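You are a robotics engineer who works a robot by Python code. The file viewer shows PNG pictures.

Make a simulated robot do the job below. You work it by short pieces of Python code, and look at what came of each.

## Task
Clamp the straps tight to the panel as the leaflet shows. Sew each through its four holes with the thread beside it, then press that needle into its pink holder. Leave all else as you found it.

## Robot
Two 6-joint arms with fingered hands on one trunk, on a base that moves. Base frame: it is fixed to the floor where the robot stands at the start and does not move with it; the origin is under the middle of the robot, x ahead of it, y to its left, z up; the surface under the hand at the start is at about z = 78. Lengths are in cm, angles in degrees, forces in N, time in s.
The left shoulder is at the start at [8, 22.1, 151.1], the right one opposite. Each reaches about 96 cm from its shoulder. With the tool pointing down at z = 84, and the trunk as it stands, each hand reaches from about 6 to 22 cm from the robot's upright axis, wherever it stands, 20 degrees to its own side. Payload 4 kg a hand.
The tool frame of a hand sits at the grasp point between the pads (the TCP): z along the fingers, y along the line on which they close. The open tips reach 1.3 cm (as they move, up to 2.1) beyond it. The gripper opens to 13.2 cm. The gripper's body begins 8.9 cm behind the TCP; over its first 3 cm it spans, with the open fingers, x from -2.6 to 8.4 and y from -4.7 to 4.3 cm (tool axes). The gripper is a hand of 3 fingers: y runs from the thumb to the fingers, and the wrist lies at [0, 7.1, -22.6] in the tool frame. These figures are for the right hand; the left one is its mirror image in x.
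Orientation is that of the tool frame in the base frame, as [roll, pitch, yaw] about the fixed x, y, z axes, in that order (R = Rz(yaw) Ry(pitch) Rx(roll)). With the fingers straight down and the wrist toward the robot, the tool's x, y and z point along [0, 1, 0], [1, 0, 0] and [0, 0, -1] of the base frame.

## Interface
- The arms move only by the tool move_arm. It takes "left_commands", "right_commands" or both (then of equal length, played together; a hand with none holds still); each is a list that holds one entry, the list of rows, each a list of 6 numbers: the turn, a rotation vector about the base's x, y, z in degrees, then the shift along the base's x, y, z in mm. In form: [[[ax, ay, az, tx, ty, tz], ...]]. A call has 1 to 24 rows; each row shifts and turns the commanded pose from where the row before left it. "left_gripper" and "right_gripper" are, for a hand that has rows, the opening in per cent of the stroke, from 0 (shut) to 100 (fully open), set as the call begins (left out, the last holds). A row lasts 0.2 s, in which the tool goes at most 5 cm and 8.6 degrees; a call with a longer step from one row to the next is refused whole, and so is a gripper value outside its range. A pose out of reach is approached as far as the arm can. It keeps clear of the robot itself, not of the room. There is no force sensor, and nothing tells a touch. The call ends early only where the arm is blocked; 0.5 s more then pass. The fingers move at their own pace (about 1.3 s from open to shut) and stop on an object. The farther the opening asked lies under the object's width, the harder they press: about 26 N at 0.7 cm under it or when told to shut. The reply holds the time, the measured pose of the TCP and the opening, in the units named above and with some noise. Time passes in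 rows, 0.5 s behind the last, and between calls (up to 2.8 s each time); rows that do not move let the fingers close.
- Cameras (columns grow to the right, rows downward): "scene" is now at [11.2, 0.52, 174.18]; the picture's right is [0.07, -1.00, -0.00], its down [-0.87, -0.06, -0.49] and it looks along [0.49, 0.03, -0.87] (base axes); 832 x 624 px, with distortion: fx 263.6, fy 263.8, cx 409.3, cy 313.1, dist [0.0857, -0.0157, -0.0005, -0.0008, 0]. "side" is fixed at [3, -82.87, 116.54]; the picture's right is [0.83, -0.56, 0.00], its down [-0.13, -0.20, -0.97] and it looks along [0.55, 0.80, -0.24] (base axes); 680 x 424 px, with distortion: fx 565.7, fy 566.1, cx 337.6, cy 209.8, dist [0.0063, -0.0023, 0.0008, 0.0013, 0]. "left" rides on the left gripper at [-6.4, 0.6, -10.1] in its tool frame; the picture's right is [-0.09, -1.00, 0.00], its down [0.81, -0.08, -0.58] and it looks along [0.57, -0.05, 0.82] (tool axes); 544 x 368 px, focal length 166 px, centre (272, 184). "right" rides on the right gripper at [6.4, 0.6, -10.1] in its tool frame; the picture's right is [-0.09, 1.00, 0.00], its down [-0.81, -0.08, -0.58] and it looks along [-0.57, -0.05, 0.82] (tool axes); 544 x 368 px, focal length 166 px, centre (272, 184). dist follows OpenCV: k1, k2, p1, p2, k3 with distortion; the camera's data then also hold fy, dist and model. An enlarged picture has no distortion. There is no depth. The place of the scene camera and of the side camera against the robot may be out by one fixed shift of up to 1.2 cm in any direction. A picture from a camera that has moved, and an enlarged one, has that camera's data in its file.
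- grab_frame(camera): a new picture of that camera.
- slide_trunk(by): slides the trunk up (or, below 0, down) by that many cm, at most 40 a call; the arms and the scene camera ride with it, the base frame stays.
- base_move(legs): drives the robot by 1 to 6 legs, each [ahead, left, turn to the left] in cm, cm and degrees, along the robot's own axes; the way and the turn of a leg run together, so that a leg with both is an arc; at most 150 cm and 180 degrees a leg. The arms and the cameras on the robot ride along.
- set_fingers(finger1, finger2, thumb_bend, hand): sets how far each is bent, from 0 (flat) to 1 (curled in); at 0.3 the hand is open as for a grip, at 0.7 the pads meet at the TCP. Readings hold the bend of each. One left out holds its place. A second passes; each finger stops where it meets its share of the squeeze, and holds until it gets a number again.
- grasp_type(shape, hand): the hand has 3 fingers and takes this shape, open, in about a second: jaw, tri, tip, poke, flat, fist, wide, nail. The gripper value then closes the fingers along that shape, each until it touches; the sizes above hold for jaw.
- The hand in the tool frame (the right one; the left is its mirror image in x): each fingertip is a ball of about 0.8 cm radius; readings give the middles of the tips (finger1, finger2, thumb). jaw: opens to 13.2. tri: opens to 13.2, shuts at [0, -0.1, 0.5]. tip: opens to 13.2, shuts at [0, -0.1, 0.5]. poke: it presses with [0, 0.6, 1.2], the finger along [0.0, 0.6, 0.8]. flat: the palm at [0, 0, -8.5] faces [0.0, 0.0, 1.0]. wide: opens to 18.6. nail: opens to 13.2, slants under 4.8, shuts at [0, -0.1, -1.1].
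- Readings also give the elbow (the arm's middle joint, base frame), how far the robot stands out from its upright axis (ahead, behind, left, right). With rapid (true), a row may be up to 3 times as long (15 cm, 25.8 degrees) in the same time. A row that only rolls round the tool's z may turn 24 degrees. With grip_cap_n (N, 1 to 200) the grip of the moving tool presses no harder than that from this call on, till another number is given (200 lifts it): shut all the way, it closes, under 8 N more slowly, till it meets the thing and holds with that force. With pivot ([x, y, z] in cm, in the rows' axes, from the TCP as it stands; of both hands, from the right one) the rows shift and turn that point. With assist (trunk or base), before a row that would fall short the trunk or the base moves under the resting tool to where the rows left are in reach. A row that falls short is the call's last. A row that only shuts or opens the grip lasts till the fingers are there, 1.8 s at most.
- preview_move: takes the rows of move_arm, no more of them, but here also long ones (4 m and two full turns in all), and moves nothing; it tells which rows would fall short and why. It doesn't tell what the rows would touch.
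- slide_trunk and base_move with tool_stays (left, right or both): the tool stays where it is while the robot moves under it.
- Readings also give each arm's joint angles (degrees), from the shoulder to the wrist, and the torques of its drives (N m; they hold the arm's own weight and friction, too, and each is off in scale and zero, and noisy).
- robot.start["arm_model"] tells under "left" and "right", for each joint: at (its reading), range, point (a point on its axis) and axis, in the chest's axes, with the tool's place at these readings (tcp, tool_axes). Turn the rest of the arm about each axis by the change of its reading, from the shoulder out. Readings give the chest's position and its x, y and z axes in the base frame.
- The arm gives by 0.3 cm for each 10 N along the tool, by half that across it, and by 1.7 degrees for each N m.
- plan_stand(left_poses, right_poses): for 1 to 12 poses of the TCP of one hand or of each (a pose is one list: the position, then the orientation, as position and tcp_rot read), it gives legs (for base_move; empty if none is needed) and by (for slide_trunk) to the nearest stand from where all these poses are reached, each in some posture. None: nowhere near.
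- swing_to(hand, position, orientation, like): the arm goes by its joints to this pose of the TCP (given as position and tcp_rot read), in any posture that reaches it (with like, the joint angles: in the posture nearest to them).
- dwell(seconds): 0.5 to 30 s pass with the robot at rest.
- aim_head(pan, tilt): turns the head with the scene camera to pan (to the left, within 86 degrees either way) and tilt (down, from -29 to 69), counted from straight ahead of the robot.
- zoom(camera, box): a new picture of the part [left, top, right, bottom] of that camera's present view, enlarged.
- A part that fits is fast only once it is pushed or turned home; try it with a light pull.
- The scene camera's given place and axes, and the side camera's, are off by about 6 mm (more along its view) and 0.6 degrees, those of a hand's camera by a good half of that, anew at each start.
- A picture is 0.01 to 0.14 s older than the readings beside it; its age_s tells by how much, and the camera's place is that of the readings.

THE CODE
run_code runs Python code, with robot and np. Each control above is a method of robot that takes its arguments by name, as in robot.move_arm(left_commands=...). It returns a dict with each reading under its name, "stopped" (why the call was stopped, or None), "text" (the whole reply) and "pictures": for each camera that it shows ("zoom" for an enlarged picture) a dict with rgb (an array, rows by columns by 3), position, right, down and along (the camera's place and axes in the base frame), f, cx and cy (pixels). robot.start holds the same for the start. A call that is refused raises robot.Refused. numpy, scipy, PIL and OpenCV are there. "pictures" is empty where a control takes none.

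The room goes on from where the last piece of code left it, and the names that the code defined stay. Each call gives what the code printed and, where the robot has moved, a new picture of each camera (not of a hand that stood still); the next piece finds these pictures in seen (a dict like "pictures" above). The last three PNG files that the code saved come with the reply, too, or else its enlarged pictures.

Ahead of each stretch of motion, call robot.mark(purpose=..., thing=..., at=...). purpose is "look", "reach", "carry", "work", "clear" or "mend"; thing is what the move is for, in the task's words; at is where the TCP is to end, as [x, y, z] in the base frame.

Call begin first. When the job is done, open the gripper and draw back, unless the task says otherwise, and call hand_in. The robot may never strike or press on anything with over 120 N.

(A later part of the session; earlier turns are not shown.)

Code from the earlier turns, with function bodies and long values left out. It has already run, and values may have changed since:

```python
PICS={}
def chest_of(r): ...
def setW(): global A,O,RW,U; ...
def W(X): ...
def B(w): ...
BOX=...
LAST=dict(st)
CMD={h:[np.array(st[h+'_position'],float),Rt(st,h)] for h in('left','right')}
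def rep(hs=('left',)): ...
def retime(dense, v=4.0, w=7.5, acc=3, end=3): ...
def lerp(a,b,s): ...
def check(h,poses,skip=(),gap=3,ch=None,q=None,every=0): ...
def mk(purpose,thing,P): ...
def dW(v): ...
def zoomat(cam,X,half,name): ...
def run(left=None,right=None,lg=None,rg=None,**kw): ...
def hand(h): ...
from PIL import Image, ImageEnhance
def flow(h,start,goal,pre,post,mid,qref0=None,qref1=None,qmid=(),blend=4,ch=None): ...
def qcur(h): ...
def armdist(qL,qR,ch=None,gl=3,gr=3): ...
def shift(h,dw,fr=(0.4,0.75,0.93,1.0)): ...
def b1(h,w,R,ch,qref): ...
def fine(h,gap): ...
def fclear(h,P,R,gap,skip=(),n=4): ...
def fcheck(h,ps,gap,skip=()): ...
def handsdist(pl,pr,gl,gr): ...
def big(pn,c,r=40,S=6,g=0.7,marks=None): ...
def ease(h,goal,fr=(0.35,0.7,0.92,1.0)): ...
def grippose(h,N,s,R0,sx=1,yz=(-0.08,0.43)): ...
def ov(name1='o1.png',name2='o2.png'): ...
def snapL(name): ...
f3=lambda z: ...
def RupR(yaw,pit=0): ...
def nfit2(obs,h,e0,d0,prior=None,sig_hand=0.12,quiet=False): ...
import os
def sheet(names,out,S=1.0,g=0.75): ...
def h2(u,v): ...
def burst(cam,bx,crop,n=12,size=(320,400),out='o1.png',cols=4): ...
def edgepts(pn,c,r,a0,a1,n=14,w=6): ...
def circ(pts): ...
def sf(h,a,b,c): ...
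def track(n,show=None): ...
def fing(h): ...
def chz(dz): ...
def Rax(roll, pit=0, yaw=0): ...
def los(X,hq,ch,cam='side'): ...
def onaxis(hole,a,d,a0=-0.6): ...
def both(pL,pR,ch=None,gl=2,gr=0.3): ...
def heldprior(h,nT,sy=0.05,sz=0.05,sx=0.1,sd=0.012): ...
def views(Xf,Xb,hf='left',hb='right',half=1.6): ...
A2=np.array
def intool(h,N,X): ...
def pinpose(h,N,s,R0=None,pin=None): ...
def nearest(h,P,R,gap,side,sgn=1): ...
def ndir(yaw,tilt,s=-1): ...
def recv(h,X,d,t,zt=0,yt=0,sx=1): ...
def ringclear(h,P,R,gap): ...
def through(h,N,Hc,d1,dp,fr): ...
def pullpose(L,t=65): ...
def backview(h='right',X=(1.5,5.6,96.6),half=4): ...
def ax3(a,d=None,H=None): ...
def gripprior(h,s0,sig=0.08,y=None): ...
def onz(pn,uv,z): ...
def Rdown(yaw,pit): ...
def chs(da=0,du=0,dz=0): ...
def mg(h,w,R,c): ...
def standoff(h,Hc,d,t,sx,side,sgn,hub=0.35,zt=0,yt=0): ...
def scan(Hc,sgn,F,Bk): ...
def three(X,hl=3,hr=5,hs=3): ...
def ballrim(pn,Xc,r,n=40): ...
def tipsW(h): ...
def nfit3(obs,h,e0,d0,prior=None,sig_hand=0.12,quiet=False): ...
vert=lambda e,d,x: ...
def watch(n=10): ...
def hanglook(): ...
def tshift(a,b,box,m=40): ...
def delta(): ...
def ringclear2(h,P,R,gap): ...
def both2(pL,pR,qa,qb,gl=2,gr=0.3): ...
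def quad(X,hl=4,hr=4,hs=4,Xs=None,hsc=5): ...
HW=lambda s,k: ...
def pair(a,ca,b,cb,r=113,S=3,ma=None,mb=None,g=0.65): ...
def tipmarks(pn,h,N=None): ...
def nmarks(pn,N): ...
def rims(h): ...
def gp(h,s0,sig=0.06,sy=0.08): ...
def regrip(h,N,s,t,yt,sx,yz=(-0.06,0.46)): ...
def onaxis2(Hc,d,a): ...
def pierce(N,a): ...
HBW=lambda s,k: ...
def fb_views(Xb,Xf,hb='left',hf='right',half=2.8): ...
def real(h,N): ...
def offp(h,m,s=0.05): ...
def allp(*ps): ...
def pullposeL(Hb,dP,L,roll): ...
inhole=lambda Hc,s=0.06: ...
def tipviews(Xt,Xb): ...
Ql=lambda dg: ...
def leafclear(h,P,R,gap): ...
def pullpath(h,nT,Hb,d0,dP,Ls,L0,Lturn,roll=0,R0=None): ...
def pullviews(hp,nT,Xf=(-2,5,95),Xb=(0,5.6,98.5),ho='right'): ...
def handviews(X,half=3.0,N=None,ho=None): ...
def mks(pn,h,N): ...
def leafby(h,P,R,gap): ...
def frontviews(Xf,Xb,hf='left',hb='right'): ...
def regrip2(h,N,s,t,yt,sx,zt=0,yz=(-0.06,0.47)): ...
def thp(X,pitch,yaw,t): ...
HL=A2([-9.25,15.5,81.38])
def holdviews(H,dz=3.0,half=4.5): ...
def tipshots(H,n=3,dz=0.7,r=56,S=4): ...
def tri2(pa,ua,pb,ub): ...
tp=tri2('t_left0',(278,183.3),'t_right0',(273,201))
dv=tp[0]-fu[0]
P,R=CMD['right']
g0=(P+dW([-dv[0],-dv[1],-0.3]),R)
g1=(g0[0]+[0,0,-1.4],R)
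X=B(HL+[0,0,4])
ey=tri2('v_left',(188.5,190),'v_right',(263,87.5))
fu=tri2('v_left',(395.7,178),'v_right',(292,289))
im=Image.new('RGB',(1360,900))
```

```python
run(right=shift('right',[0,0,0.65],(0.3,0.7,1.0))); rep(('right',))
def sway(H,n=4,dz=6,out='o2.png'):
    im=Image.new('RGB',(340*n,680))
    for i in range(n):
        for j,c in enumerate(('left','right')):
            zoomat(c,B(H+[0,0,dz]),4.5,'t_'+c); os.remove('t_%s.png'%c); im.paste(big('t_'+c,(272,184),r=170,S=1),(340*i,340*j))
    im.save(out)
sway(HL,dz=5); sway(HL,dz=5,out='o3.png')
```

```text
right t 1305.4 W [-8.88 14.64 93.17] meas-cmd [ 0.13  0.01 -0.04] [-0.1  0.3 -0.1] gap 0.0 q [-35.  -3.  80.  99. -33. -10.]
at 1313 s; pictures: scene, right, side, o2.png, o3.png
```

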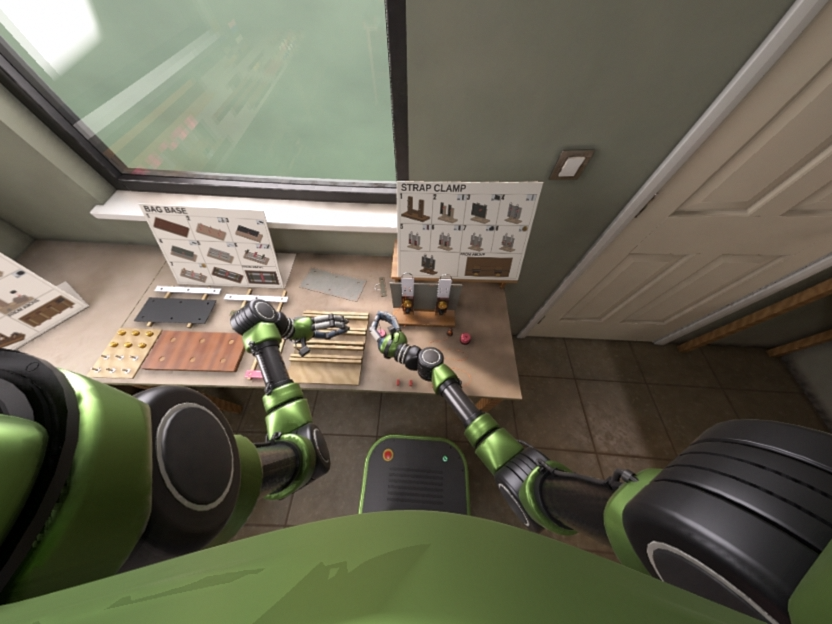

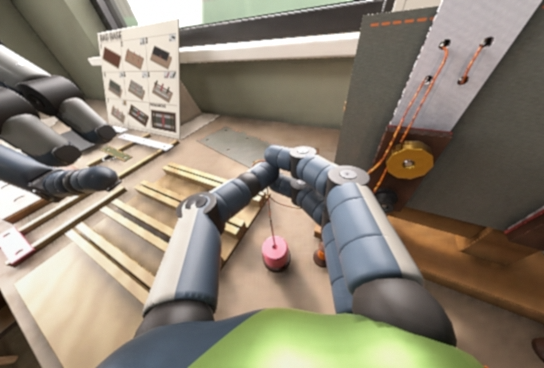

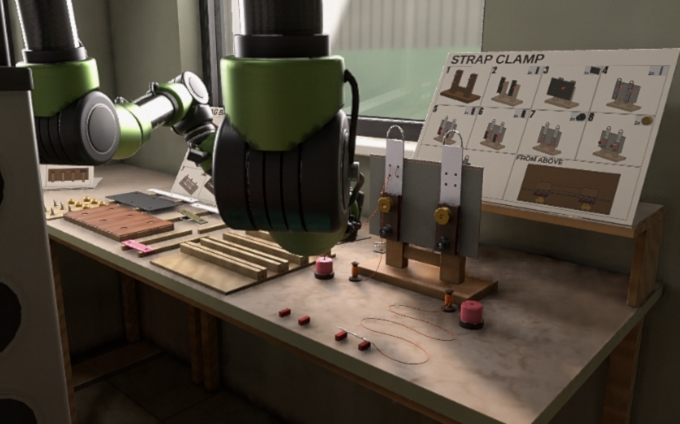

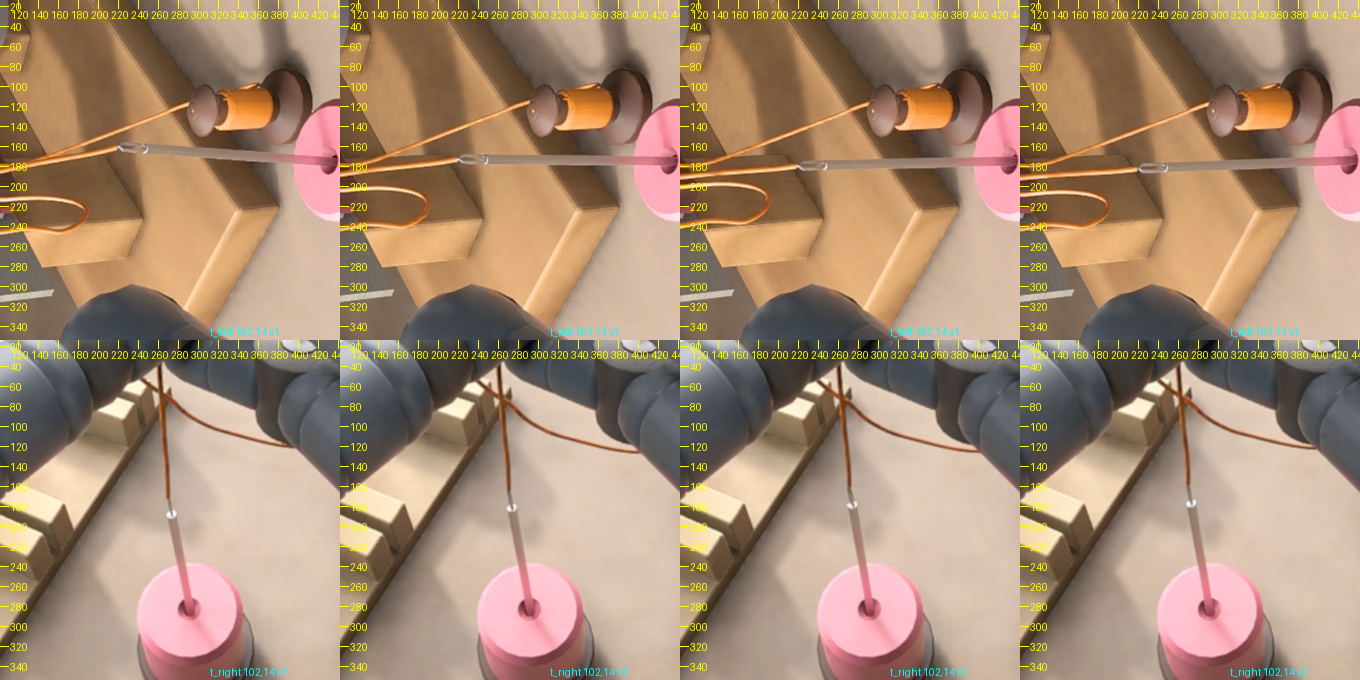

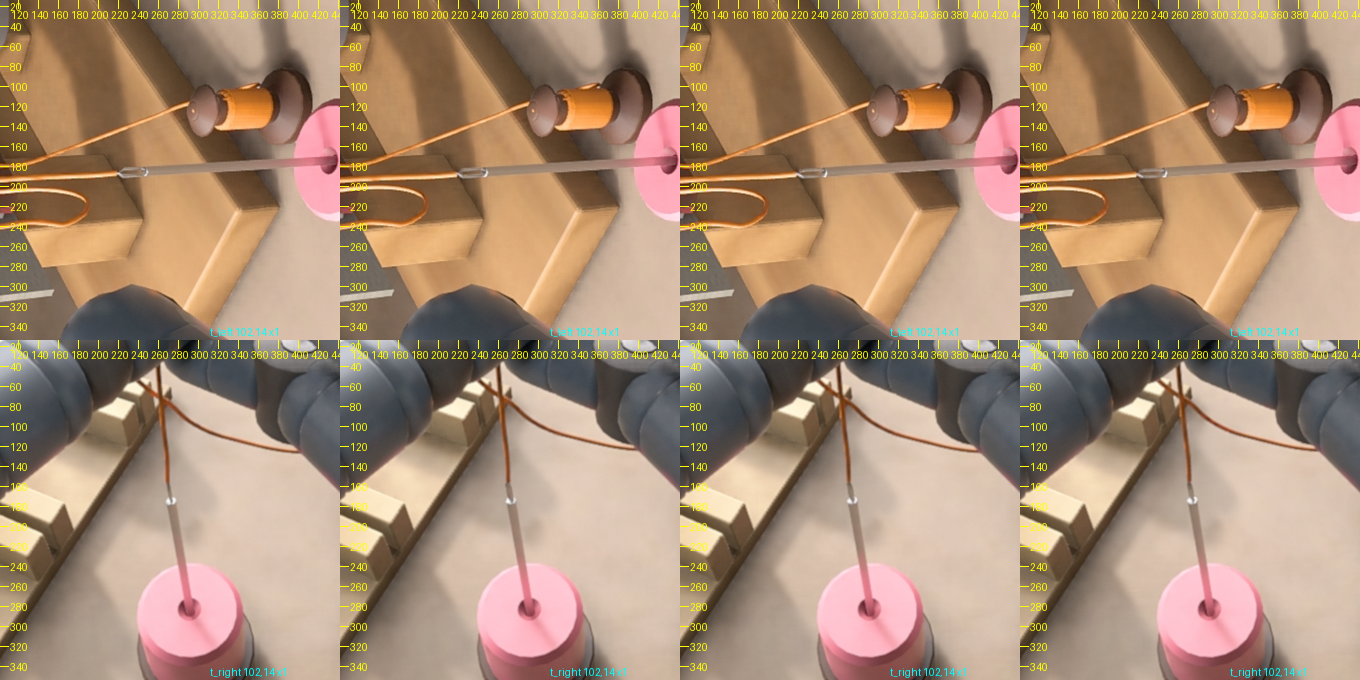

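```python
print(BOX['rack'],{k:v for k,v in BOX.items() if 'hold' in k or 'spool' in k or 'blk' in k or 'block' in k}); ch=chest_of(LAST)
PRr=hand('right'); qR=qcur('right')
for yw in(-20,-35,-50,-65,-80,-100):
    for pt in(4,8,12):
        R_=Rdown(yw,pt); out=[]
        for zz in(86.7,84.7):
            P_=B([HL[0],HL[1],zz])-R_@[0,-0.06,0.46]; s=b1('left',W(P_),R_,ch,[0,0,70,100,-50,0])
            out.append((s,fclear('left',P_,R_,1.0,n=2)))
        P_=B([HL[0],HL[1],86.7])-R_@[0,-0.06,0.46]
        print(yw,pt,out[0][0],out[1][0],out[1][1],handsdist((P_,R_),PRr,1.6,-0.5), armdist(A2(out[0][0][1],float),qR,ch,1.6,0) if out[0][0] else None)
```

```text
((-20.9, 0), (21, 47), (78, 80.7)) {'holdL': ((-11, -7.3), (13.7, 17.4), (78, 81.4)), 'holdR': ((-11, -7.3), (-17.4, -13.7), (78, 81.4)), 'spoolL': ((-7.7, -5.5), (9, 11), (78, 81.6)), 'spoolR': ((-7.7, -5.5), (-11, -9), (78, 81.6))}
-20 4 (38, [17, -9, 69, 94, -77, -27]) (38, [17, -6, 63, 95, -77, -31]) [(0.1, 'rack', 'box'), (1.3, 'holdL', 'fing')] (np.float64(3.2), 'fing', 'fing') (np.float64(2.0), 'cam', 'finger')
-20 8 (40, [17, -10, 74, 90, -75, -20]) (39, [17, -8, 68, 91, -76, -24]) [(0.5, 'rack', 'box'), (1.3, 'holdL', 'fing')] (np.float64(3.1), 'cam', 'thumb') (np.float64(1.3), 'cam', 'finger')
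-20 12 (41, [16, -11, 78, 86, -74, -14]) (41, [16, -9, 72, 87, -74, -18]) [(1.1, 'rack', 'box'), (1.3, 'holdL', 'fing')] (np.float64(2.8), 'cam', 'thumb') (np.float64(0.8), 'cam', 'finger')
-35 4 (20, [22, 0, 60, 84, -95, -27]) (21, [22, 3, 53, 83, -94, -32]) [(-1.0, 'rack', 'box'), (1.3, 'holdL', 'fing')] (np.float64(3.0), 'fing', 'fing') (np.float64(2.7), 'cam', 'finger')
-35 8 (21, [22, -1, 65, 81, -94, -21]) (22, [22, 1, 59, 81, -93, -26]) [(-0.2, 'rack', 'box'), (1.3, 'holdL', 'fing')] (np.float64(3.0), 'fing', 'fing') (np.float64(2.4), 'cam', 'finger')
-35 12 (22, [22, -3, 70, 79, -93, -16]) (23, [22, -1, 64, 79, -92, -20]) [(0.7, 'rack', 'box'), (1.3, 'holdL', 'fing')] (np.float64(3.0), 'fing', 'fing') (np.float64(2.4), 'cam', 'finger')
-50 4 (7, [24, 12, 46, 74, -108, -33]) (9, [24, 16, 34, 72, -106, -40]) [(-1.0, 'rack', 'box'), (1.2, 'holdL', 'hub')] (np.float64(2.9), 'fing', 'fing') (np.float64(3.4), 'tip', 'tip')
-50 8 (8, [23, 9, 52, 73, -107, -27]) (9, [23, 13, 44, 71, -106, -33]) [(-0.2, 'rack', 'box'), (1.3, 'holdL', 'fing')] (np.float64(2.9), 'fing', 'fing') (np.float64(3.4), 'tip', 'tip')
-50 12 (8, [23, 8, 58, 71, -107, -22]) (10, [23, 10, 50, 70, -105, -26]) [(0.7, 'rack', 'box'), (1.3, 'holdL', 'fing')] (np.float64(2.9), 'fing', 'fing') (np.float64(3.1), 'tip', 'tip')
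-65 4 None None [(-1.0, 'rack', 'box'), (1.1, 'holdL', 'hub')] (np.float64(2.8), 'fing', 'fing') None
-65 8 (0, [22, 25, 28, 60, -115, -41]) None [(-0.2, 'rack', 'box'), (1.2, 'holdL', 'hub')] (np.float64(2.7), 'fing', 'fing') (np.float64(3.0), 'tip', 'tip')
-65 12 None (4, [22, 27, 23, 57, -111, -41]) [(0.7, 'rack', 'box'), (1.3, 'holdL', 'fing')] (np.float64(2.7), 'fing', 'fing') None
-80 4 None None [(-1.0, 'rack', 'box'), (1.1, 'holdL', 'hub')] (np.float64(2.6), 'fing', 'fing') None
-80 8 None None [(-0.2, 'rack', 'box'), (1.2, 'holdL', 'hub')] (np.float64(2.6), 'fing', 'fing') None
-80 12 None None [(0.7, 'rack', 'box'), (1.3, 'holdL', 'hub')] (np.float64(2.6), 'fing', 'fing') None
-100 4 None None [(-1.0, 'rack', 'box'), (1.2, 'holdL', 'hub')] (np.float64(2.5), 'fing', 'fing') None
-100 8 None None [(-0.2, 'rack', 'box'), (1.3, 'holdL', 'fing')] (np.float64(2.5), 'fing', 'fing') None
-100 12 None None [(0.7, 'rack', 'box'), (1.3, 'holdL', 'fing')] (np.float64(2.5), 'fing', 'fing') None
at 1313 s; pictures: none, as the robot has not moved
```

```python
X,r_,t_=fine('left',1.0); print([(x.round(1).tolist(),float(rr)) for x,rr,tt in zip(X,r_,t_) if tt in('box','wrist')])
for yw in(5,0,-5,-10,-15,-20):
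    for pt in(0,2):
        R_=Rdown(yw,pt); P_=B([HL[0],HL[1],85.0])-R_@[0,-0.06,0.46]; P2=P_+[0,0,1.6]; s=b1('left',W(P2),R_,ch,[0,0,70,100,-50,0])
        print(yw,pt,s,fclear('left',P_,R_,0.0,n=3),handsdist((P2,R_),PRr,1.6,-0.5), armdist(A2(s[1],float),qR,ch,1.6,0))
```

```text
[([3.5, 0.0, -11.0], 1.0), ([4.8, 0.0, -11.0], 1.0), ([3.5, 0.0, -12.0], 1.0), ([4.8, 0.0, -12.0], 1.0), ([3.5, 0.0, -13.0], 1.0), ([4.8, 0.0, -13.0], 1.0), ([0.0, 1.2, -15.0], 3.7), ([0.0, 3.2, -17.5], 3.9555555555555557), ([0.0, 5.1, -20.1], 4.722222222222222), ([0.0, 7.1, -22.6], 6.0)]
5 0 (30, [-5, -14, 71, 134, -44, -53]) [(1.2, 'holdL', 'hub'), (1.2, 'table', 'box'), (2.3, 'rack', 'hub')] (np.float64(0.2), 'cam', 'palm') (np.float64(-0.6), 'cam', 'palm')
5 2 (33, [-5, -15, 73, 131, -41, -49]) [(1.3, 'holdL', 'hub'), (1.6, 'table', 'box'), (2.5, 'rack', 'hub')] (np.float64(-0.0), 'cam', 'palm') (np.float64(-0.6), 'cam', 'palm')
0 0 (41, [0, -14, 70, 123, -50, -45]) [(1.2, 'table', 'box'), (1.3, 'holdL', 'hub'), (2.1, 'rack', 'hub')] (np.float64(1.1), 'cam', 'palm') (np.float64(0.4), 'cam', 'palm')
0 2 (44, [0, -15, 73, 120, -49, -41]) [(1.3, 'holdL', 'hub'), (1.6, 'table', 'box'), (2.3, 'rack', 'hub')] (np.float64(0.9), 'cam', 'palm') (np.float64(0.0), 'cam', 'palm')
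-5 0 (50, [6, -13, 70, 114, -58, -40]) [(1.2, 'table', 'box'), (1.3, 'holdL', 'hub'), (2.0, 'rack', 'hub')] (np.float64(2.0), 'cam', 'palm') (np.float64(1.2), 'cam', 'finger')
-5 2 (52, [6, -14, 72, 112, -56, -36]) [(1.3, 'holdL', 'hub'), (1.6, 'table', 'box'), (2.2, 'rack', 'hub')] (np.float64(1.9), 'cam', 'palm') (np.float64(1.1), 'cam', 'finger')
-10 0 (50, [10, -11, 68, 107, -65, -37]) [(1.1, 'table', 'wrist'), (1.3, 'holdL', 'hub'), (1.6, 'rack', 'palm')] (np.float64(2.9), 'cam', 'thumb') (np.float64(1.4), 'cam', 'finger')
-10 2 (51, [10, -12, 71, 105, -64, -33]) [(1.3, 'holdL', 'hub'), (1.6, 'table', 'box'), (2.0, 'rack', 'palm')] (np.float64(2.6), 'cam', 'thumb') (np.float64(1.1), 'cam', 'finger')
-15 0 (43, [14, -9, 66, 102, -72, -35]) [(1.0, 'table', 'wrist'), (1.2, 'rack', 'box'), (1.3, 'holdL', 'hub')] (np.float64(3.3), 'fing', 'fing') (np.float64(2.0), 'cam', 'finger')
-15 2 (44, [14, -10, 69, 100, -71, -31]) [(1.2, 'rack', 'box'), (1.3, 'holdL', 'hub'), (1.6, 'table', 'box')] (np.float64(3.2), 'cam', 'thumb') (np.float64(1.6), 'cam', 'finger')
-20 0 (36, [17, -7, 64, 97, -79, -33]) [(0.2, 'rack', 'box'), (1.0, 'table', 'wrist'), (1.3, 'holdL', 'hub')] (np.float64(3.3), 'fing', 'fing') (np.float64(2.3), 'cam', 'finger')
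-20 2 (37, [17, -8, 67, 95, -78, -30]) [(0.1, 'rack', 'box'), (1.4, 'holdL', 'hub'), (1.6, 'table', 'box')] (np.float64(3.3), 'fing', 'fing') (np.float64(2.0), 'cam', 'finger')
at 1313 s; pictures: none, as the robot has not moved
```

```python
Rg=Rdown(-12,1); Xg=A2([HL[0]+0.05,HL[1],86.55]); dcL=CMD['left'][0]-hand('left')[0]
Ppre=B(Xg)-Rg@[0,-0.06,0.46+1.6]+dcL
dn=flow('left',tuple(CMD['left']),(Ppre,Rg),dW([-0.5,0.3,-0.3]),-Rg[:,2]*2.0+dW([0,1.0,0.2]),[B([-16.5,22.5,90])],qref1=[10,-11,68,106,-65,-35],blend=4)
pL=retime(dn,2.6,7.5); check('left',pL,gap=1.6,every=3); fcheck('left',pL,1.6); both2(pL,[tuple(CMD['right'])],qcur('left'),qcur('right'),1.6,0)
```

```text
0 [-15.5  25.2  95.6] [  32.   -0.  100.   29. -105.  -97.] [(10.8, 'rack', 'finger'), (13.5, 'table', 'finger')]
   3 [-16.1  24.2  93.2] [  37.   -3.   90.   42. -101.  -92.] [(7.1, 'rack', 'finger'), (9.8, 'table', 'finger')]
   6 [-16.2  22.8  91. ] [ 39.  -5.  80.  54. -98. -84.] [(4.3, 'rack', 'finger'), (7.0, 'table', 'finger')]
   9 [-15.8  21.3  89.2] [ 37.  -7.  72.  67. -94. -72.] [(3.0, 'rack', 'finger'), (4.3, 'table', 'box')]
   12 [-14.9  19.6  87.9] [ 32. -10.  69.  80. -88. -57.] [(2.6, 'table', 'box'), (3.6, 'rack', 'box')]
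   15 [-13.8  18.   87. ] [ 23. -14.  71.  95. -78. -39.] [(2.9, 'table', 'box'), (4.1, 'rack', 'finger')]
   18 [-11.3  16.   86.6] [ 14. -13.  70. 103. -69. -34.] [(3.1, 'holdL', 'tip'), (3.2, 'table', 'box')]
left 19 rows; ikerr 0.0 joint margin (np.float64(9.7), 0, array([  32.,   -0.,  100.,   29., -105.,  -97.])) max step 6 end q [ 14. -13.  70. 103. -69. -34.] 
   clear [(2.5, 'table', 'box', 13), (3.0, 'rack', 'finger', 9), (3.1, 'holdL', 'tip', 18)]
  fine left [(1.5, 'rack', 'box', 11), (2.5, 'table', 'box', 13), (3.1, 'holdL', 'fing', 18), (6.1, 'spoolL', 'thumb', 18), (8.9, 'standbase', 'fing', 18)]
arms (np.float64(3.2), 'cam', 'palm') [6.0, 5.7, 5.2, 4.8, 4.4, 4.2, 3.9, 3.7, 3.5, 3.4, 3.4, 3.4, 3.6, 3.7, 3.8, 4.0, 4.3, 3.8, 3.2] 
 hands [6.1, 5.8, 5.3, 4.9, 4.6, 4.2, 4.0, 3.7, 3.5, 3.4, 3.4, 3.4, 3.5, 3.6, 3.9, 4.2, 3.4, 3.1, 3.1]
at 1313 s; pictures: none, as the robot has not moved
```

```python
mk('reach','left needle',Ppre+Rg[:,2]*1.6); run(left=pL,grip_cap_n=5); rep(('left',)); fing('right')
def standviews(H,dz=5.0,hl=4.2,hr=3.2):
    X=B(H+[0,0,dz]); zoomat('right',X,hr,'v_right'); zoomat('left',B(H+[0,0,dz-1.5]),hl,'v_left'); zoomat('side',X,4,'v_side'); zoomat('scene',X,3,'v_scene')
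    for n in('v_left','v_right','v_side','v_scene'): os.remove(n+'.png')
    pair('v_left',(272,184),'v_right',(272,184),r=170,S=2); sheet(['v_side','v_scene'],'o1.png')
standviews(HL)
```

```text
left t 1317.1 W [-11.3   15.91  86.44] meas-cmd [ 0.02 -0.14 -0.12] [ 0.1  0.3 -0.2] gap 1.61 q [ 13. -14.  71. 103. -69. -34.]
right t 1317.1 [[1.19, 0.22, 0.43], [-1.2, 0.21, 0.49], [-0.03, -0.35, 0.26]] D 0.56
at 1318 s; pictures: scene, left, side, o2.png, o1.png
```

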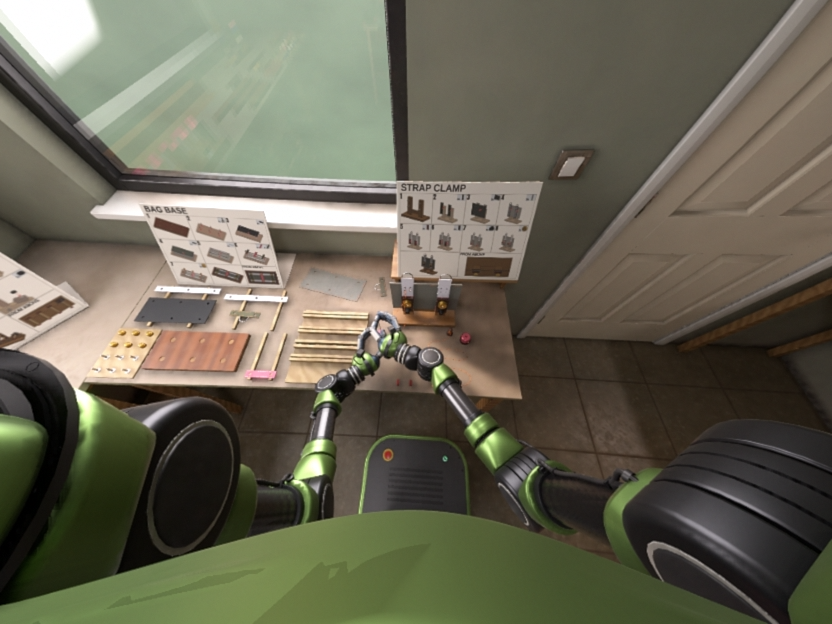

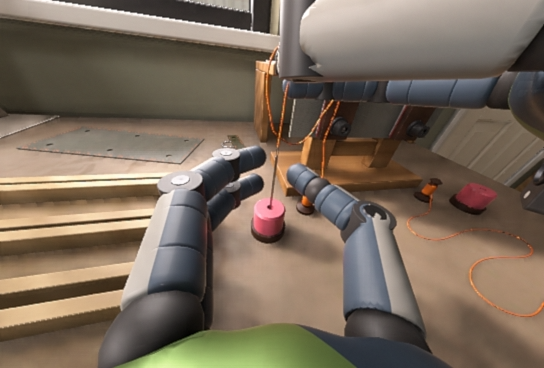

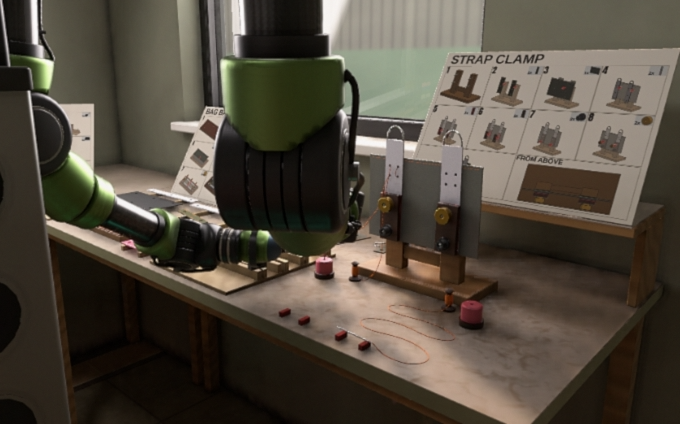

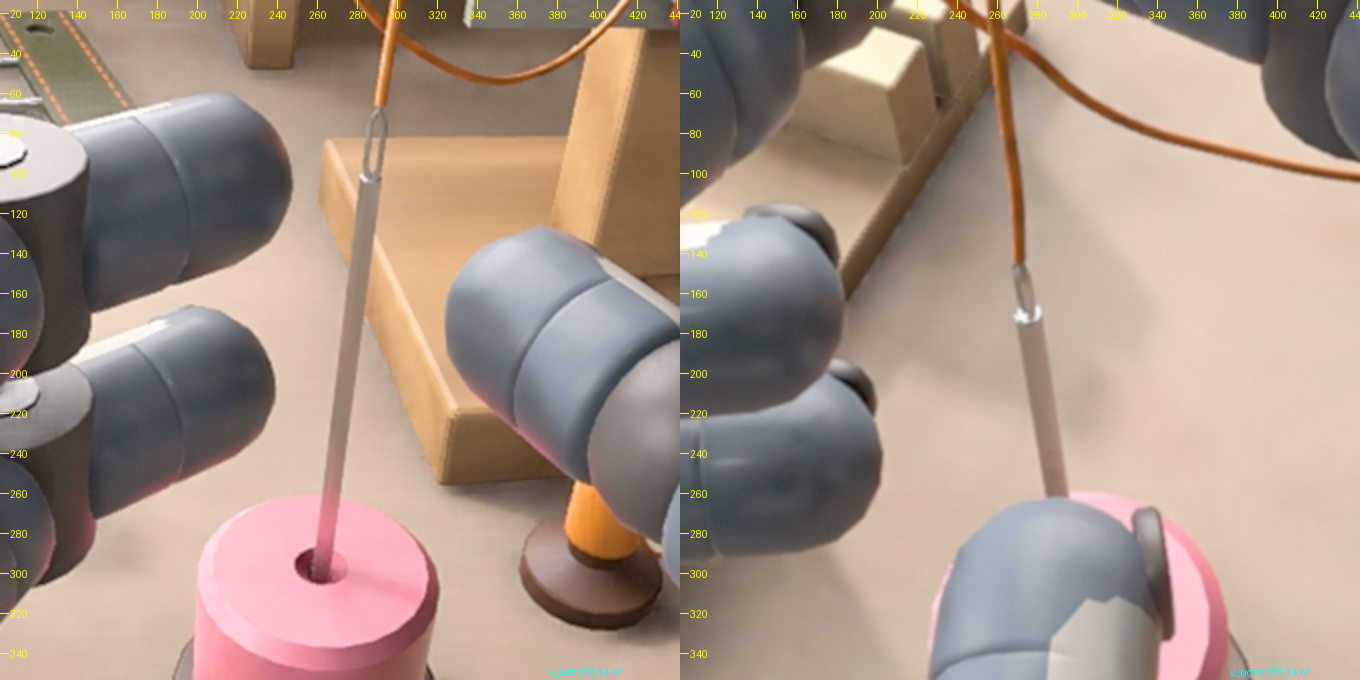

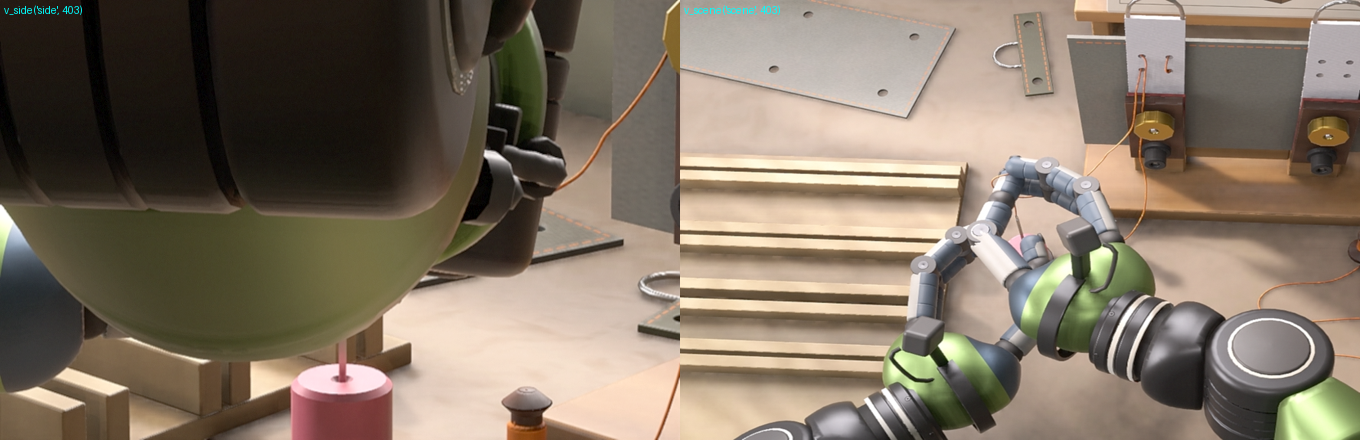

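```python
fc,fb,th=rims('left')
obs=[('v_left','eye',(291,66.5),1.5),('v_left','sh',(286.3,102),1.5),('v_left','on',(265,285),1),('v_left',HL,(261.5,295.7),1.5),('v_right','eye',(270.5,145.5),1.5),('v_right','sh',(275,172),1.5),('v_right','on',(288.5,255),1)]
obs+=[('v_right',fc,p,1.5) for p in((183,160),(177,187),(160,207))]+[('v_right',fb,p,1.5) for p in((202.3,240),(195,265),(175,283))]+[('v_right',th,p,2) for p in((288,262),(265,269),(312,268))]
N=nfit3(obs,['left'],B(HL+[0,0,6.6]),A2([0,0,-1.]),inz:=(lambda e,d,x:list((W(e+6.85*d)-HL)[:2]/0.07)),sig_hand=0.15)
Pg,Rg=grippose('left',N,1.4,CMD['left'][1],sx=1,yz=(-0.07,0.455)); print(W(Pg),RW.T@Rg[:,2],fclear('left',Pg,Rg,1.6))
```

```text
eye [-9.23 15.45 87.79] tip [-9.26 15.45 80.59] dir [-0.004, 0.0, -1.0] 
  offs L [0.05 0.06 0.02] R [0.08 0.09 0.08] side [0. 0. 0.] scene [0. 0. 0.] 
  res [ 0.4  0.8  0.7  0.1 -0.3  0.1 -0.2 -0.2 -0.6 -0.3 -0.4 -0.1  0.5 -0.5 -0.4  0.4 -0.5 -1.  -0.1 -0.8 -0.3 -0.1 -0.7]
   left tool: s at thumb 1.37 (from tip 5.83) y,z there [-0.03  2.15] dir [1.0, -0.002, 0.018] sd [0.03 0.01 0.03]
[-9.66 15.73 86.49] [ 0.98 -0.21 -0.  ] [(2.0, 'rack', 'box'), (2.6, 'table', 'wrist'), (2.9, 'holdL', 'hub'), (5.1, 'spoolL', 'thumb')]
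at 1318 s; pictures: none, as the robot has not moved
```

```python
run(left=ease('left',(Pg,Rg))); rep(('left',))
X=B(HL+[0,0,5]); zoomat('right',X,2,'v_right'); zoomat('left',B(HL+[0,0,3.5]),4.2,'v_left'); os.remove('v_left.png'); os.remove('v_right.png')
im=Image.new('RGB',(1360,680)); im.paste(big('v_left',(272,184),r=170,S=2),(0,0)); im.paste(big('v_right',(272,184),r=113,S=3,marks=tipmarks('v_right','left',N)+nmarks('v_right',N)),(680,0)); im.save('o2.png')
```

```text
left t 1322.6 W [-9.6  15.64 86.47] meas-cmd [ 0.06 -0.08 -0.02] [-0.3  0.3 -0.1] gap 1.61 q [ 12. -11.  68. 105. -68. -35.]
at 1323 s; pictures: scene, left, side, o2.png
```

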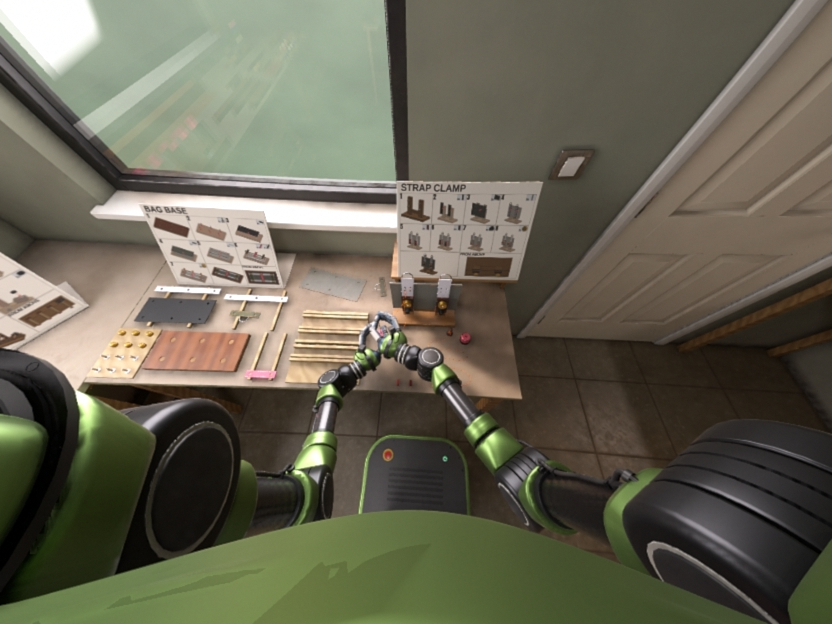

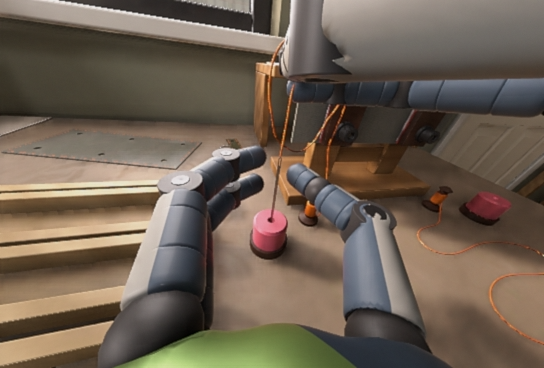

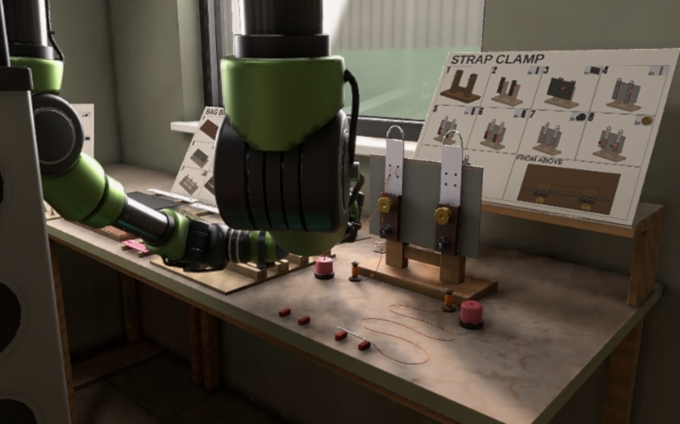

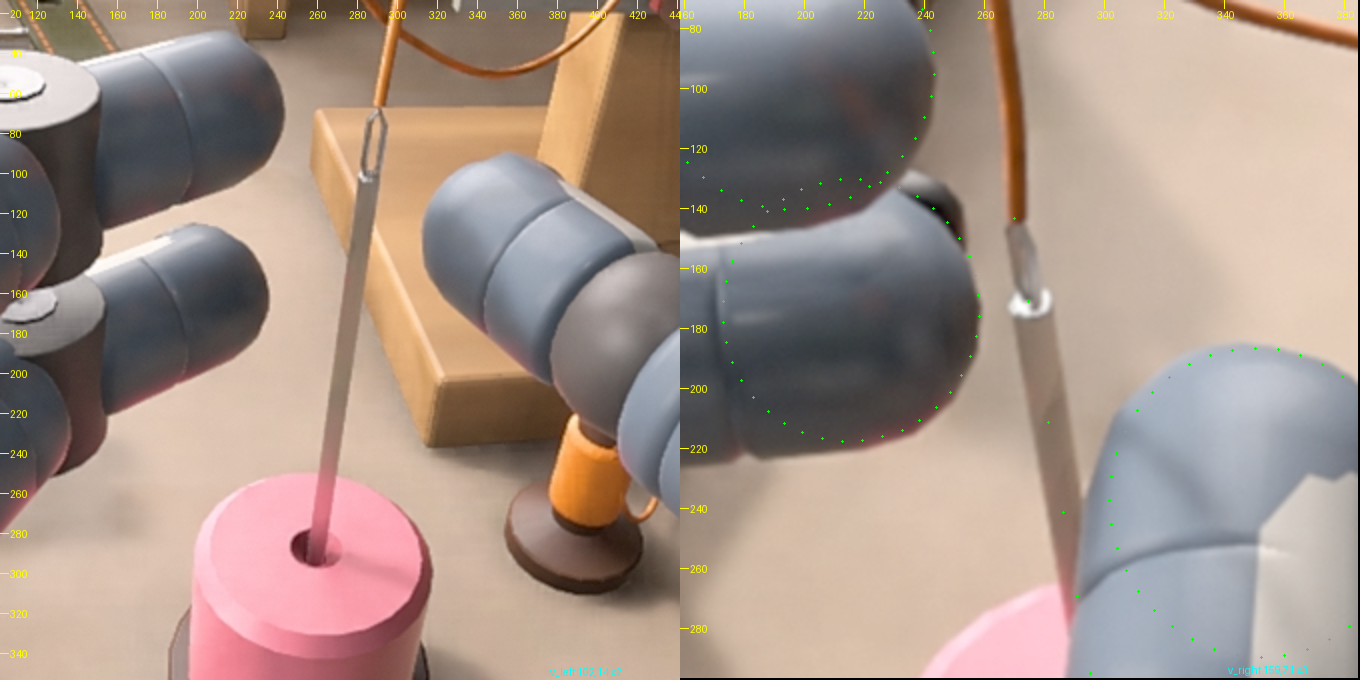

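```python
fc,fb,th=rims('left')
obs=[('v_left','eye',(291,66.5),1.5),('v_left','sh',(284.7,101.5),1.5),('v_left','on',(260.7,278),1),('v_left',HL,(259,287.3),1.5),('v_right','eye',(270.5,145.5),1.5),('v_right','sh',(275,171),1.5),('v_right','on',(284.7,235),1)]
obs+=[('v_right',fc,p,1.5) for p in((243.5,93),(239,115),(229,134))]+[('v_right',fb,p,1.5) for p in((258.5,178),(252,198),(237,214.5))]+[('v_right',th,p,2) for p in((347,185.3),(322,193),(372,190.5))]
N=nfit3(obs,['left'],N['e'],N['d'],inz,sig_hand=0.15)
def zat(N,h): T=N['T'][h]; s0=-T['eT'][0]/T['dT'][0]; return (T['eT']+s0*T['dT'])[1:]
print(zat(N,'left'))
```

```text
eye [-9.2  15.45 87.78] tip [-9.24 15.49 80.58] dir [-0.006, 0.005, -1.0] 
  offs L [ 0.02  0.04 -0.05] R [0.06 0.06 0.15] side [0. 0. 0.] scene [0. 0. 0.] 
  res [ 0.3  1.2  1.2  0.3 -0.1 -0.1 -0.3 -0.3 -1.4 -0.3 -0.  -0.1  0.3 -0.7  0.9  0.2 -0.8 -0.8  0.4  0.4  0.2  0.2 -0.2]
   left tool: s at thumb 1.41 (from tip 5.79) y,z there [-0.13  0.43] dir [1.0, 0.009, 0.002] sd [0.03 0.01 0.03]
[-0.13  0.43]
at 1323 s; pictures: none, as the robot has not moved
```

```python
P,R=CMD['left']; h0=hand('left')[0]; PICS['r0']=dict(PICS['v_right']); PICS['l0']=dict(PICS['v_left'])
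run(left=[(P+R@[0.10,-0.05,-0.035],R)]); print((R.T@(hand('left')[0]-h0)).round(3))
X=B(HL+[0,0,5]); zoomat('right',X,2,'v_right'); zoomat('left',B(HL+[0,0,3.5]),4.2,'v_left'); os.remove('v_left.png'); os.remove('v_right.png')
im=Image.new('RGB',(1360,680)); im.paste(big('v_left',(272,184),r=170,S=2),(0,0)); im.paste(big('v_right',(272,184),r=113,S=3,marks=tipmarks('v_right','left',N)+nmarks('v_right',N)),(680,0)); im.save('o2.png')
```

```text
[ 0.14 -0.07 -0.04]
at 1327 s; pictures: scene, side, o2.png
```

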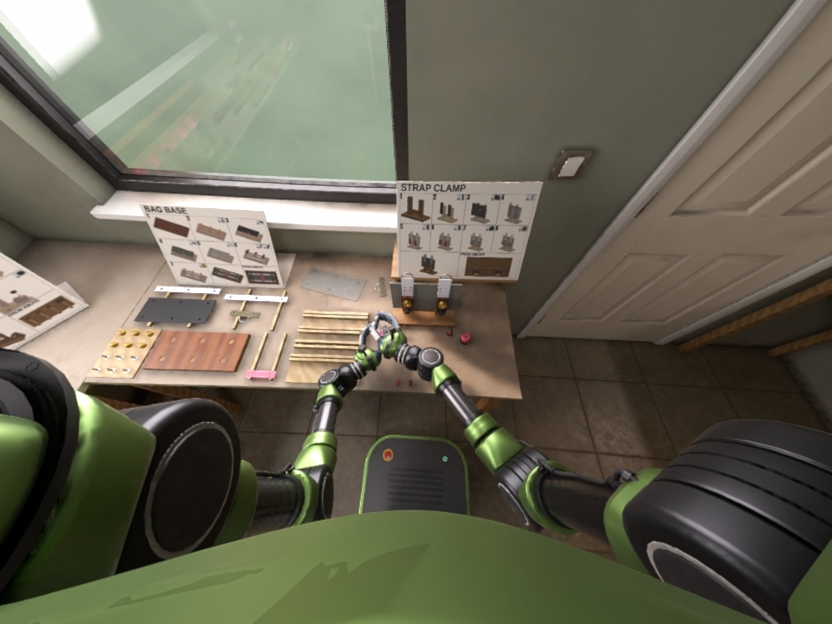

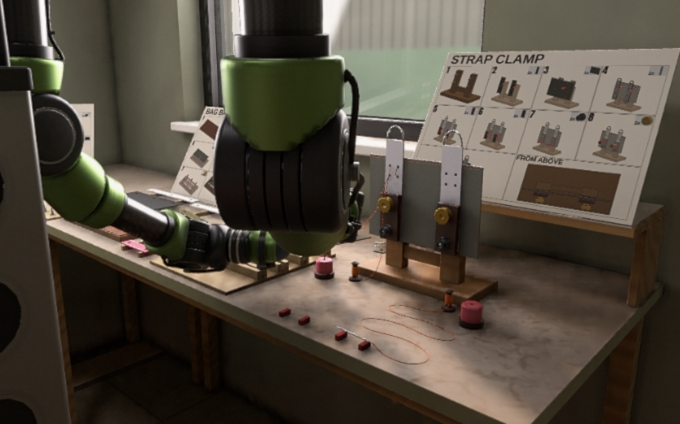

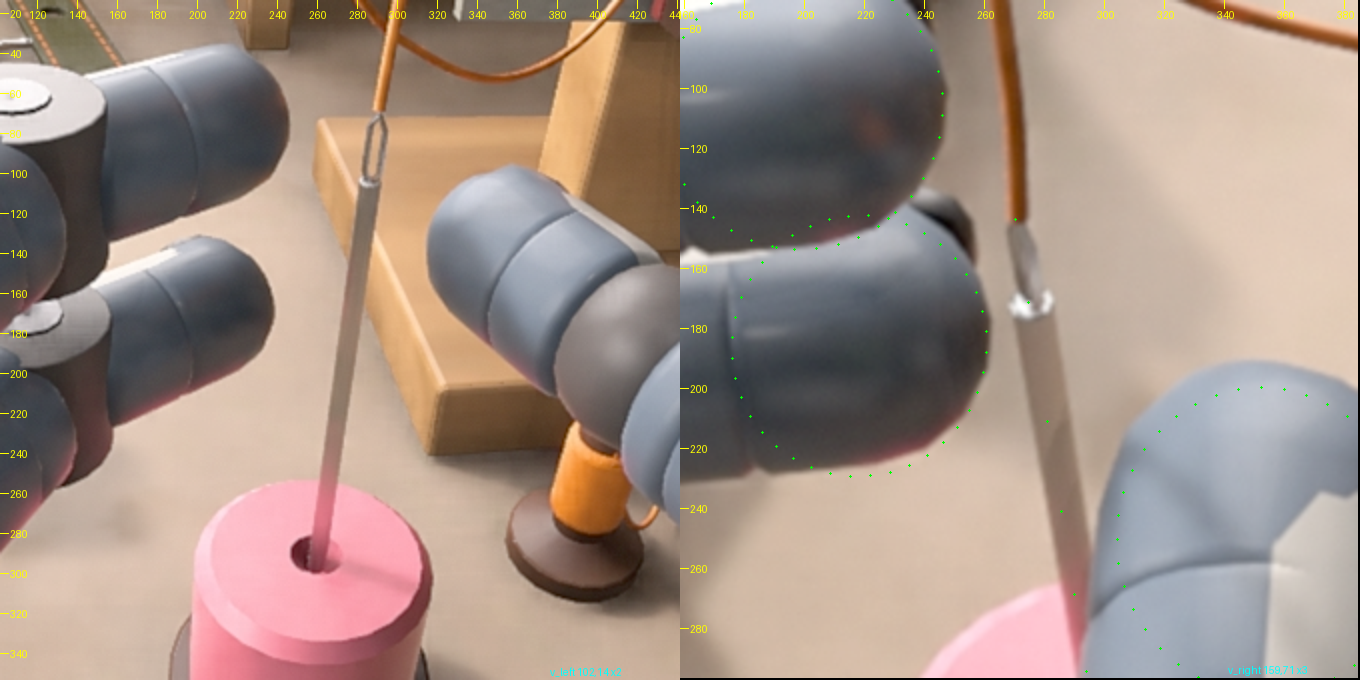

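```python
obs=[('v_left','eye',(291,69.5),1.5),('v_left','sh',(286,104.5),1.5),('v_left','on',(261.7,280),1),('v_left',HL,(259.5,290.7),1.5),('v_right','eye',(271,145.5),1.5),('v_right','sh',(275.7,171.5),1.5),('v_right','on',(285.5,235),1)]
obs+=[('v_right',fc,p,1.5) for p in((246.7,103),(242,122),(232,140))]+[('v_right',fb,p,1.5) for p in((261.7,182),(255,205),(240,220.5))]+[('v_right',th,p,2) for p in((351,190.7),(325,199),(376,196))]
N=nfit3(obs,['left'],N['e'],N['d'],inz,sig_hand=0.15); yz=zat(N,'left')
if 0.435<yz[1]<0.485:
    run(left=[tuple(CMD['left'])]*2,lg=0,grip_cap_n=5); fing('left'); fing('right')
    X=B(HL+[0,0,5]); zoomat('right',X,3,'v_right'); zoomat('left',B(HL+[0,0,3.5]),4.2,'v_left'); os.remove('v_left.png'); os.remove('v_right.png'); pair('v_left',(272,184),'v_right',(272,184),r=170,S=2)
```

```text
eye [-9.2  15.45 87.78] tip [-9.24 15.48 80.58] dir [-0.007, 0.003, -1.0] 
  offs L [0.07 0.04 0.01] R [0.07 0.08 0.14] side [0. 0. 0.] scene [0. 0. 0.] 
  res [ 0.3  0.8  0.4 -0.  -0.1 -0.1 -0.4 -0.  -0.9 -0.2  0.2 -0.1 -0.1 -0.6  1.   0.2 -0.3 -0.3  0.4  0.3  0.2  0.1 -0.3]
   left tool: s at thumb 1.49 (from tip 5.71) y,z there [-0.08  0.44] dir [1.0, 0.008, 0.003] sd [0.03 0.01 0.03]
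left t 1331.7 [[-1.25, 0.43, 0.5], [1.17, 0.4, 0.56], [-0.02, -0.64, 0.3]] D 1.06
right t 1331.7 [[1.19, 0.22, 0.43], [-1.2, 0.21, 0.49], [-0.03, -0.35, 0.26]] D 0.56
at 1332 s; pictures: scene, left, side, o2.png
```

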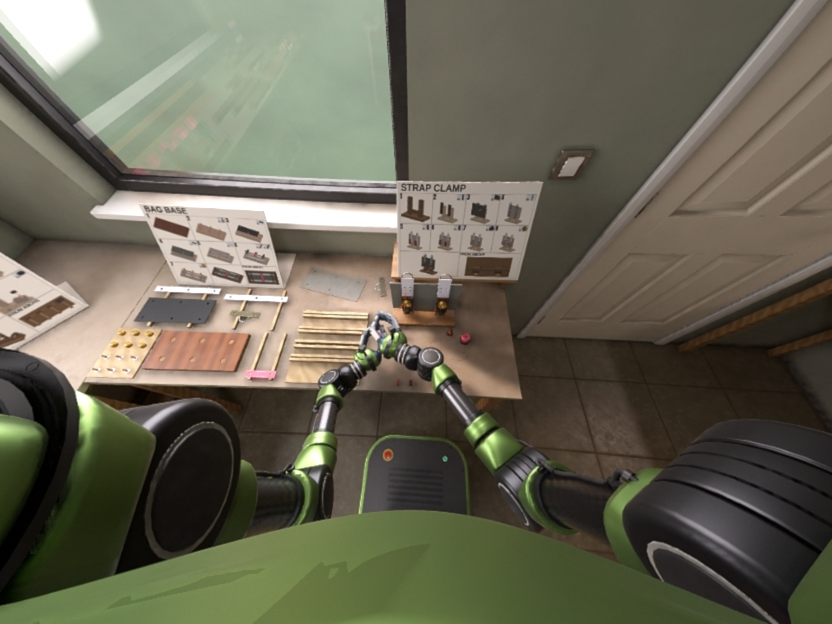

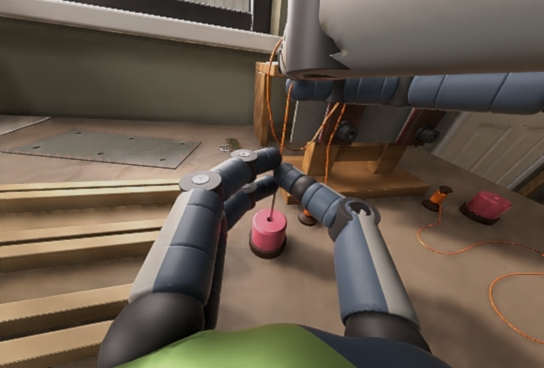

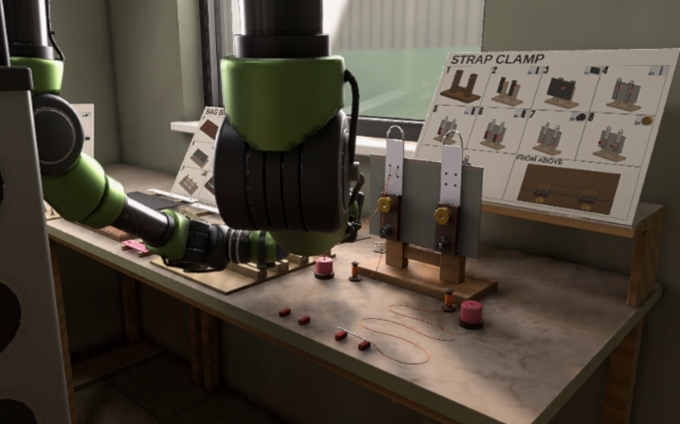

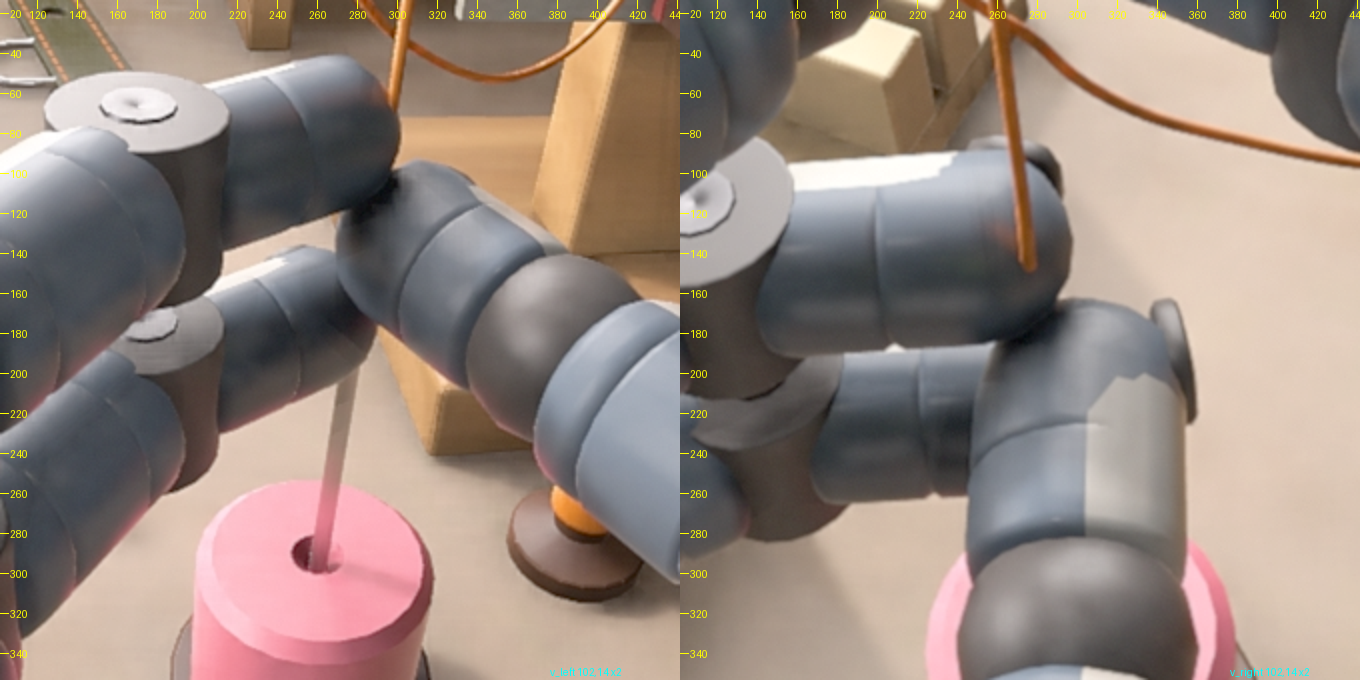

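```python
mk('work','left needle',CMD['left'][0]-[0,0,1.2])
fr_=(0.12,0.3,0.52,0.74,0.92,1.0)
run(left=shift('left',[0,0,-0.9],fr_),right=shift('right',[0,0,-0.9],fr_)); rep(('left','right')); fing('left')
def pressviews(H,z=4.5):
    zoomat('right',B(H+[0,0,z+1]),3.5,'v_right'); zoomat('left',B(H+[0,0,z]),5.5,'v_left'); os.remove('v_left.png'); os.remove('v_right.png'); pair('v_left',(272,184),'v_right',(272,184),r=170,S=2)
pressviews(HL)
```

```text
left t 1333.4 W [-9.7  15.56 85.55] meas-cmd [ 0.01 -0.12  0.06] [-0.3  0.3 -0.1] gap 0.0 q [ 12. -10.  65. 105. -69. -37.]
right t 1333.4 W [-8.92 14.64 92.32] meas-cmd [0.1  0.01 0.01] [-0.1  0.3 -0.1] gap 0.0 q [-35.  -3.  78. 102. -34. -13.]
left t 1333.4 [[-1.25, 0.43, 0.5], [1.17, 0.4, 0.56], [-0.02, -0.64, 0.3]] D 1.06
at 1333 s; pictures: scene, right, left, side, o2.png
```

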